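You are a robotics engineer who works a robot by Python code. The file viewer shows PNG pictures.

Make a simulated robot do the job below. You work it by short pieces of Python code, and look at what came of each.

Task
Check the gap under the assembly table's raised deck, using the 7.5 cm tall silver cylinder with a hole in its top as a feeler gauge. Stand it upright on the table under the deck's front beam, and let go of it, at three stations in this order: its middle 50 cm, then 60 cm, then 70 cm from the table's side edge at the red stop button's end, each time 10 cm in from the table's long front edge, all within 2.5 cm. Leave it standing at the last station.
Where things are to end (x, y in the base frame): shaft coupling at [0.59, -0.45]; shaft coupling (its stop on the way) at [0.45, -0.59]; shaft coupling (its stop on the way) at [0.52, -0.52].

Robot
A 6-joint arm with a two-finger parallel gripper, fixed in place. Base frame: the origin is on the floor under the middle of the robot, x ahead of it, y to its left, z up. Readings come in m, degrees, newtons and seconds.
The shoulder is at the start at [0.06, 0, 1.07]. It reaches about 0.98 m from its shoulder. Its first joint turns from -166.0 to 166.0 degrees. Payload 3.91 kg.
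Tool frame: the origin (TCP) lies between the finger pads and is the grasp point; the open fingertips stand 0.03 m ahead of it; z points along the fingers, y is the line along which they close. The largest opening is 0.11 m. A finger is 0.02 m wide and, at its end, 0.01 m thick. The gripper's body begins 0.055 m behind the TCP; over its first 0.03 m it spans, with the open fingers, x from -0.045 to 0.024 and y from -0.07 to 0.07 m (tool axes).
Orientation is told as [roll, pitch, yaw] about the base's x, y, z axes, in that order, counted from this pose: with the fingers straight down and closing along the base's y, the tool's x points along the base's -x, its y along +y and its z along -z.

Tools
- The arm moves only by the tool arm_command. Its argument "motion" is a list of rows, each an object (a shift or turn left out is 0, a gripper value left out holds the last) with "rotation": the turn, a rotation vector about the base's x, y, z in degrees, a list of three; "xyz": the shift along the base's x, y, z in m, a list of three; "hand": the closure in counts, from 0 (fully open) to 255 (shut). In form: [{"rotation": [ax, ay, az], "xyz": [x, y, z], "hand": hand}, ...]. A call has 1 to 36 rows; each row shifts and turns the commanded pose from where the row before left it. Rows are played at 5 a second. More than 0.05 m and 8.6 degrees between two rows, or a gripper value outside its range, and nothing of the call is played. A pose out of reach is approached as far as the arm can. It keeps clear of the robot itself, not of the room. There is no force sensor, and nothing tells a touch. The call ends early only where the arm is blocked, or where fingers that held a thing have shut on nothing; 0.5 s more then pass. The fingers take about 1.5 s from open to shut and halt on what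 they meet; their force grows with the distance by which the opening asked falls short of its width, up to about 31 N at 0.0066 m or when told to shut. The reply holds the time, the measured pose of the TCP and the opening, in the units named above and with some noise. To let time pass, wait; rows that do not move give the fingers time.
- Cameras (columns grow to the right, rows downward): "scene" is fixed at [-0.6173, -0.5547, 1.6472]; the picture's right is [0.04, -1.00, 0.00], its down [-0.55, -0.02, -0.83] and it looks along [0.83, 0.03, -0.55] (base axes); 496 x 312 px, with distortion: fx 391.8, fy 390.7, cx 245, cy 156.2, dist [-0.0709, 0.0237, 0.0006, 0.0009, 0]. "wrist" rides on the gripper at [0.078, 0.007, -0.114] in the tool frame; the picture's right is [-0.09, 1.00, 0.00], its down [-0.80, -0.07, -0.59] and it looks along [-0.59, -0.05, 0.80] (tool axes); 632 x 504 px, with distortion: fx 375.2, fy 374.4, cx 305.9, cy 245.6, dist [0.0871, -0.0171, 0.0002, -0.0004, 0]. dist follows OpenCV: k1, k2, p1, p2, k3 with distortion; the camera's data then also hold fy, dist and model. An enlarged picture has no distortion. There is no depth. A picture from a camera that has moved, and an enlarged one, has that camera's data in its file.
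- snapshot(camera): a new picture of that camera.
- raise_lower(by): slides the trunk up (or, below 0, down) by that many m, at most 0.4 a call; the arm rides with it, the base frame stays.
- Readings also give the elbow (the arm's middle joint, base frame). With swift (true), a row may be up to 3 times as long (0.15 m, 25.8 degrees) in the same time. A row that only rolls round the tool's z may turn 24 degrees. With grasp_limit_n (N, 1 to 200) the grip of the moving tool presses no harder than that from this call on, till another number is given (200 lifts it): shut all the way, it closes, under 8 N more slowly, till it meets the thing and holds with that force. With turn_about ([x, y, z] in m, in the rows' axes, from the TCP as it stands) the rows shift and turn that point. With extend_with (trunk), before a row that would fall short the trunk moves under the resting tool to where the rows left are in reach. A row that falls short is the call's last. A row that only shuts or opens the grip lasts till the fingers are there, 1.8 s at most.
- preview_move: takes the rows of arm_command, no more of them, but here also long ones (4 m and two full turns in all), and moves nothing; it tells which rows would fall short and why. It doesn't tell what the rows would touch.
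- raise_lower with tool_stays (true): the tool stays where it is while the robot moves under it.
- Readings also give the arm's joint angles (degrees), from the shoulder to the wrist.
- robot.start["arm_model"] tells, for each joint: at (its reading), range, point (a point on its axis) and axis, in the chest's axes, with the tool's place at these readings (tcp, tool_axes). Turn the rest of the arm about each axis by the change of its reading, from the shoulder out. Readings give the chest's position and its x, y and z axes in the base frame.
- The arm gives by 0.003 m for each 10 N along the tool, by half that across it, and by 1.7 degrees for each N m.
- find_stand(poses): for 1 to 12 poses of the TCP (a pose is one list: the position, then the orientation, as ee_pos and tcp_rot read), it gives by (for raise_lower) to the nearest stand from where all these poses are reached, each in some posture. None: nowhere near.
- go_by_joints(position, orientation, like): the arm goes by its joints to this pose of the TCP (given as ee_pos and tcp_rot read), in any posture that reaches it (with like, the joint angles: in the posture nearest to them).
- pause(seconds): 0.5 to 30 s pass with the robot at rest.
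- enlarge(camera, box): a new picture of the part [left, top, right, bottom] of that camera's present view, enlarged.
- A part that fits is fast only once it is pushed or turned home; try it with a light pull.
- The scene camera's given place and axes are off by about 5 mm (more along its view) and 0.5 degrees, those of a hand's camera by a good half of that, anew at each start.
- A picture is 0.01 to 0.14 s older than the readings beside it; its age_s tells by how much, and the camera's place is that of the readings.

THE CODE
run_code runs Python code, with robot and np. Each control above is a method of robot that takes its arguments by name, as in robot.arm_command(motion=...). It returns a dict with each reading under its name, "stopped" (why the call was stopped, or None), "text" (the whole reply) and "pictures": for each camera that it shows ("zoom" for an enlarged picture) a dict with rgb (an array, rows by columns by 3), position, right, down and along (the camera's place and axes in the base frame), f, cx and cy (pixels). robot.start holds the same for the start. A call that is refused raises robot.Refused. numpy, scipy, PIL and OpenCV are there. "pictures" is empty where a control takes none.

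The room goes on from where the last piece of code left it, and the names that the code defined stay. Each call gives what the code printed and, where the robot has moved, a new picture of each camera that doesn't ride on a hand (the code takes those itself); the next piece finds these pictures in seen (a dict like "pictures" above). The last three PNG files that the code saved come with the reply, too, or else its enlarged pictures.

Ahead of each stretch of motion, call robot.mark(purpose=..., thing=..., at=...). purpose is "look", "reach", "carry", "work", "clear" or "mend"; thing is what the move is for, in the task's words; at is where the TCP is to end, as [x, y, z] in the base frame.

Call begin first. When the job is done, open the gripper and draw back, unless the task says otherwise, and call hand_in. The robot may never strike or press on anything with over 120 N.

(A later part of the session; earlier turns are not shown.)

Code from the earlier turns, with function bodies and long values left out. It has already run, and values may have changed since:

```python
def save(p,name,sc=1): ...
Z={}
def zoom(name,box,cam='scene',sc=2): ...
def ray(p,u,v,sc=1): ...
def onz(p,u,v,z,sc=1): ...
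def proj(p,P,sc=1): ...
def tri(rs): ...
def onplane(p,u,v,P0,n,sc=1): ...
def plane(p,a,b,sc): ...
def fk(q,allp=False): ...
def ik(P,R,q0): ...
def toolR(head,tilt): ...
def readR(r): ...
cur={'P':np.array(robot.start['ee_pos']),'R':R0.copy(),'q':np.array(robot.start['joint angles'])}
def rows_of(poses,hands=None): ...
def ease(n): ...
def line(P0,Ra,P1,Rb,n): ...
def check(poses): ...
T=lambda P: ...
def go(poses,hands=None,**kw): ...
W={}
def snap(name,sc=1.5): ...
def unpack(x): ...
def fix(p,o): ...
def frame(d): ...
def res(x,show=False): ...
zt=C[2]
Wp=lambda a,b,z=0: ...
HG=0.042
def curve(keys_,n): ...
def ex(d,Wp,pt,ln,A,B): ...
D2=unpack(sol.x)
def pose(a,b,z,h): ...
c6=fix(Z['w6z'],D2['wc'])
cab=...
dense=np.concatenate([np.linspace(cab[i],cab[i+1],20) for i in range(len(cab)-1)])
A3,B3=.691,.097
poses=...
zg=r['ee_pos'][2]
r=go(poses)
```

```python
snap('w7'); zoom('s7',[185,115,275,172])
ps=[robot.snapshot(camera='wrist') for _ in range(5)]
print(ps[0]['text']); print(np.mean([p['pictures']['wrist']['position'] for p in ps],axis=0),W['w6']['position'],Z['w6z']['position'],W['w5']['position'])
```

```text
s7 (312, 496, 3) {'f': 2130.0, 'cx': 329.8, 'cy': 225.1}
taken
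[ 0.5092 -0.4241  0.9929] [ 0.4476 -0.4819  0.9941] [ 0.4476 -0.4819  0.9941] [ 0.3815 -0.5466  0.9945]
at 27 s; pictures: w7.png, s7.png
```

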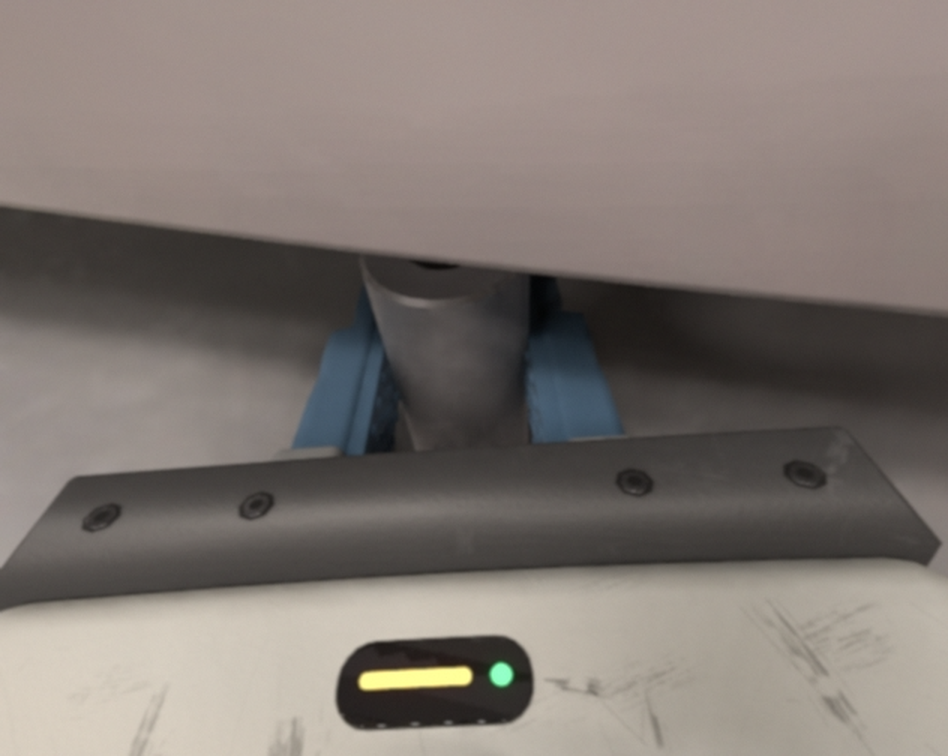

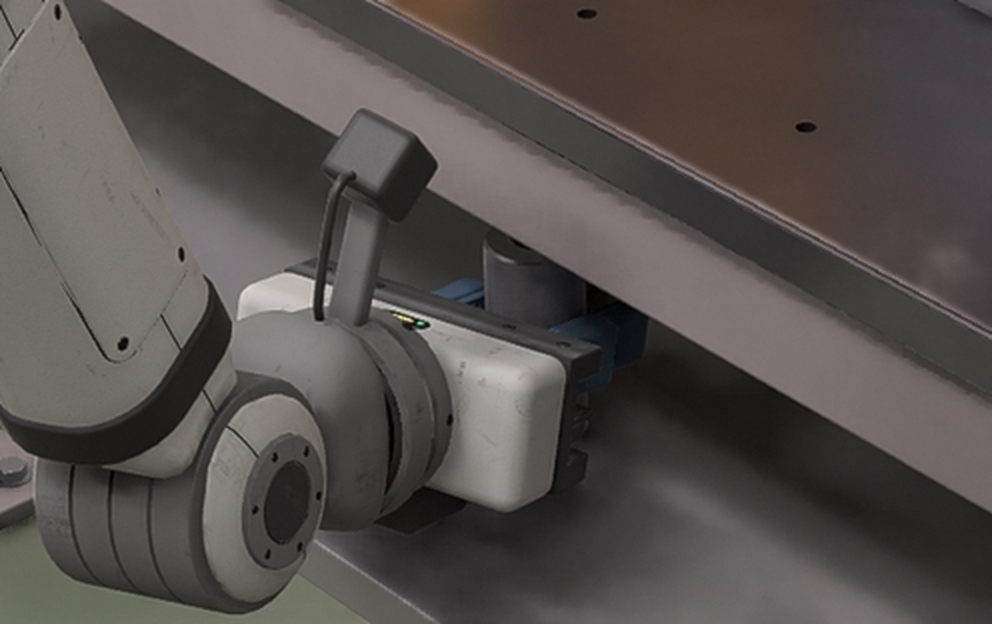

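```python
hd=np.array([np.cos(np.radians(-28)),np.sin(np.radians(-28)),0]); Pe=cur['P'].copy()
back=[(Pe-hd*s*.17+[0,0,.04*s**1.5],cur['R']) for s in ease(9)]
check(back); pv=robot.preview_move(motion=rows_of(back))['text']; print(pv)
assert 'every row' in pv
robot.mark(purpose='clear',thing='let go of the silver cylinder at the 70 cm station and draw back',at=back[-1][0].tolist())
r=go([(Pe,cur['R'])]+back,[90]+[None]*9)
snap('w8'); zoom('s8',[195,115,275,175]); zoom('w8z',[190,0,430,192],'wrist',1.5)
```

```text
[ 0.5831 -0.4569  0.8893] [ 46.  53.   0. 107. 159.  56.   7.] 
[ 0.5688 -0.4493  0.891 ] [ 47.  52.   0. 110. 158.  58.   7.] 
[ 0.5473 -0.4379  0.895 ] [ 48.  50.   0. 114. 158.  61.   6.] 
[ 0.5259 -0.4265  0.9001] [ 49.  49.   0. 119. 157.  63.   5.] 
[ 0.5044 -0.4151  0.9061] [ 50.  47.   0. 123. 157.  66.   4.] 
[ 0.483  -0.4037  0.913 ] [ 51.  45.   0. 127. 156.  68.   3.] 
[ 0.4616 -0.3923  0.9206] [ 53.  43.   0. 131. 154.  70.   3.] 
[ 0.4473 -0.3847  0.926 ] [ 54.  41.   0. 134. 153.  71.   2.] 
[ 0.4401 -0.3809  0.9289] [ 54.  41.   0. 135. 153.  71.   2.] 
every row is in reach
time: 30.2
ee_pos: [0.4428, -0.3807, 0.9304]
tcp_rot: [0.3, 74.8, 152.5]
width: 0.0711
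joint angles: [54.3, 40.6, 0.0, 135.0, 152.9, 70.9, 2.0]
elbow: [0.2262, -0.2354, 1.3464]
joints allow a turn about the tool's z of: [170.0, -170.0]
trunk travel left (down, up): [-0.495, 0.115]
chest position: [0.001, 0.0004, 1.0695]
chest axes: [[1.0, 0.0, -0.0002], [0.0, 1.0, 0.0], [0.0002, 0.0, 1.0]] | stopped None
err [0.0027 0.0002 0.0015] [0.024  0.2134 0.2104]
s8 (312, 496, 3) {'f': 2023.7, 'cx': 299.7, 'cy': 213.8}
w8z (504, 632, 3) {'f': 998.1, 'cx': 305.1, 'cy': 639.9}
at 30 s; pictures: scene, w8.png, s8.png, w8z.png
```

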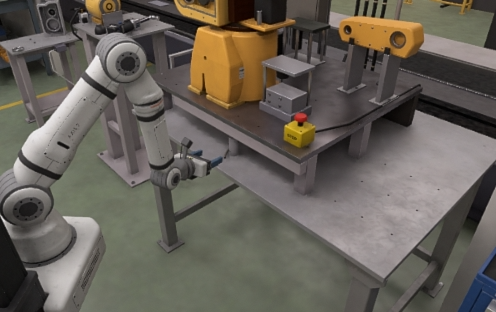

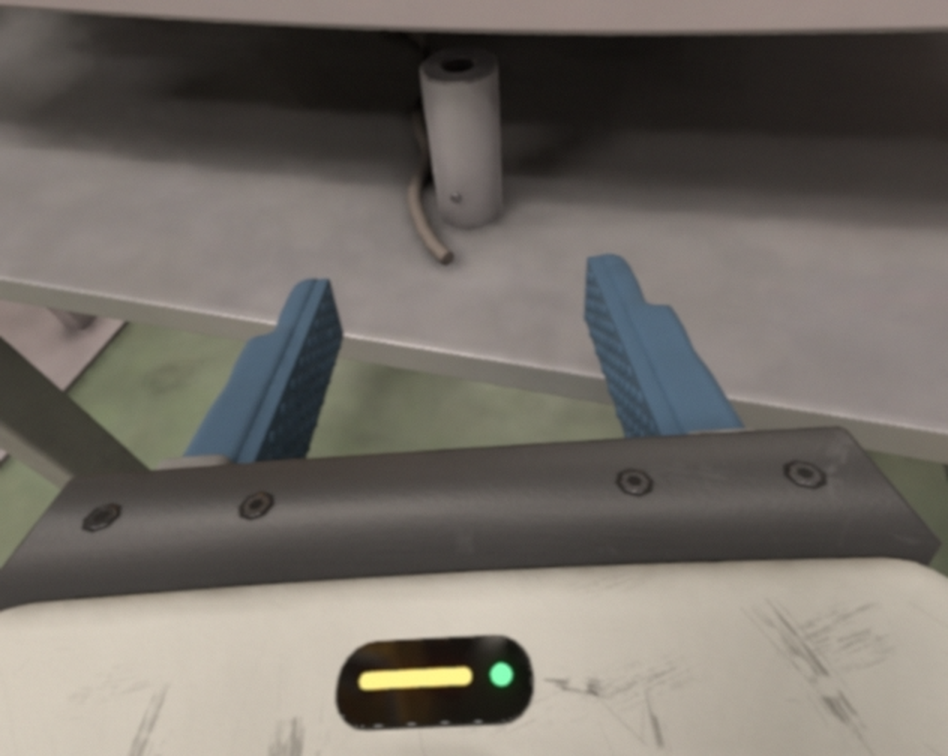

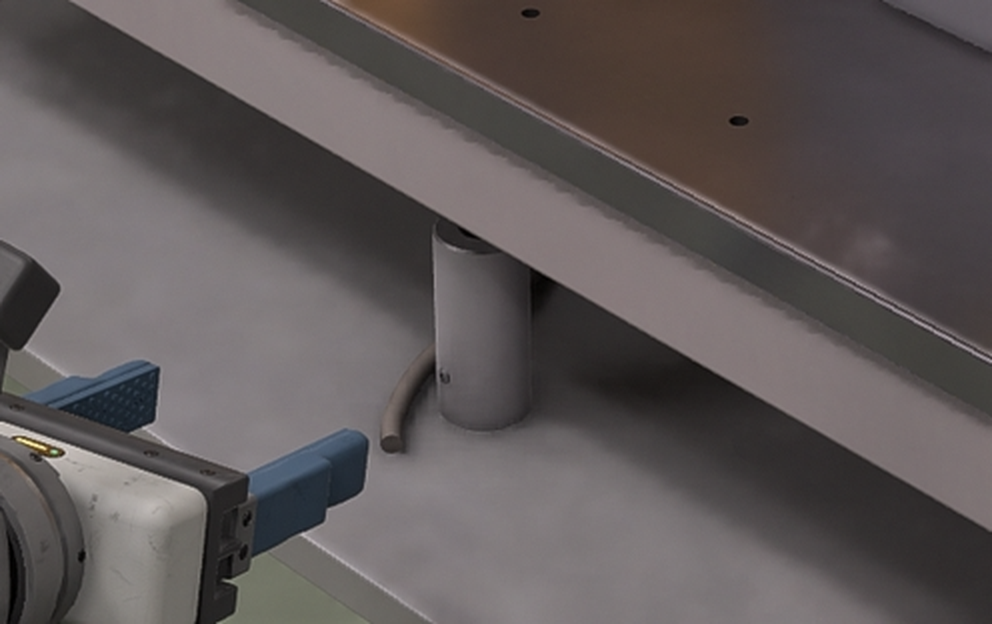

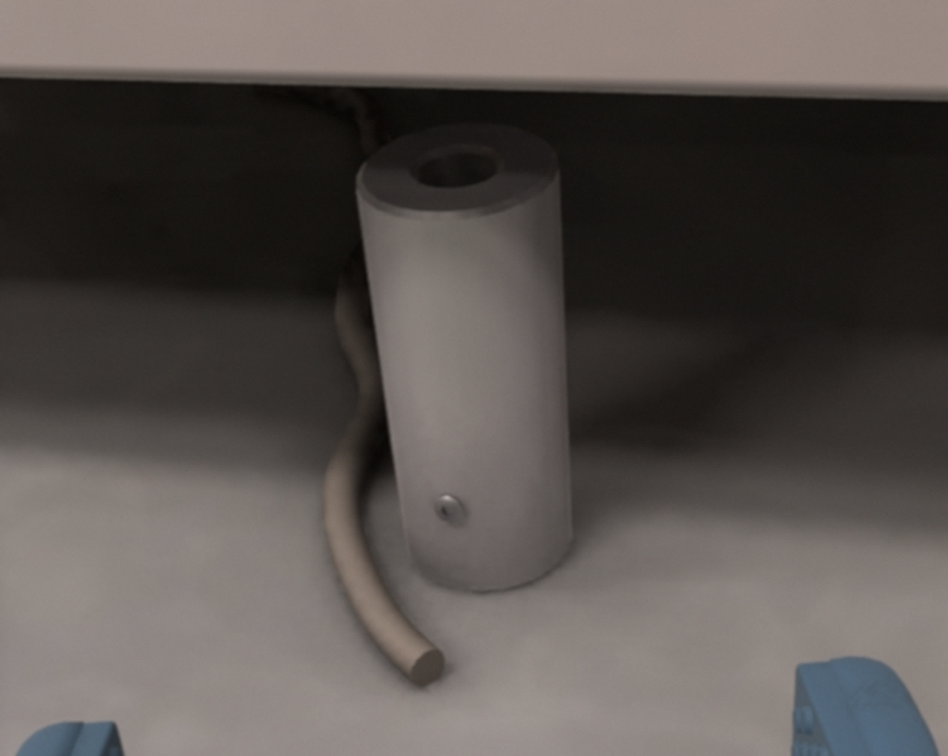

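```python
p=onz(fix(Z['w8z'],D2['wc']),457,166,zt+.075,1.5); print(p,T(p),np.linalg.norm(p[:2]-[.59,-.45]))
p=onz(fix(Z['s8'],D2['sc']),485,406,zt,2); print(p,T(p),np.linalg.norm(p[:2]-[.59,-.45]))
```

```text
[ 0.5894 -0.4597  0.9234] [0.6912 0.0956 0.075 ] 0.009673008207777783
[ 0.5915 -0.4626  0.8484] [0.6905 0.0993 0.    ] 0.012732246261271951
at 30 s; pictures: none, as the robot has not moved
```

Request:
hand_in()

```text
Handed in.
```

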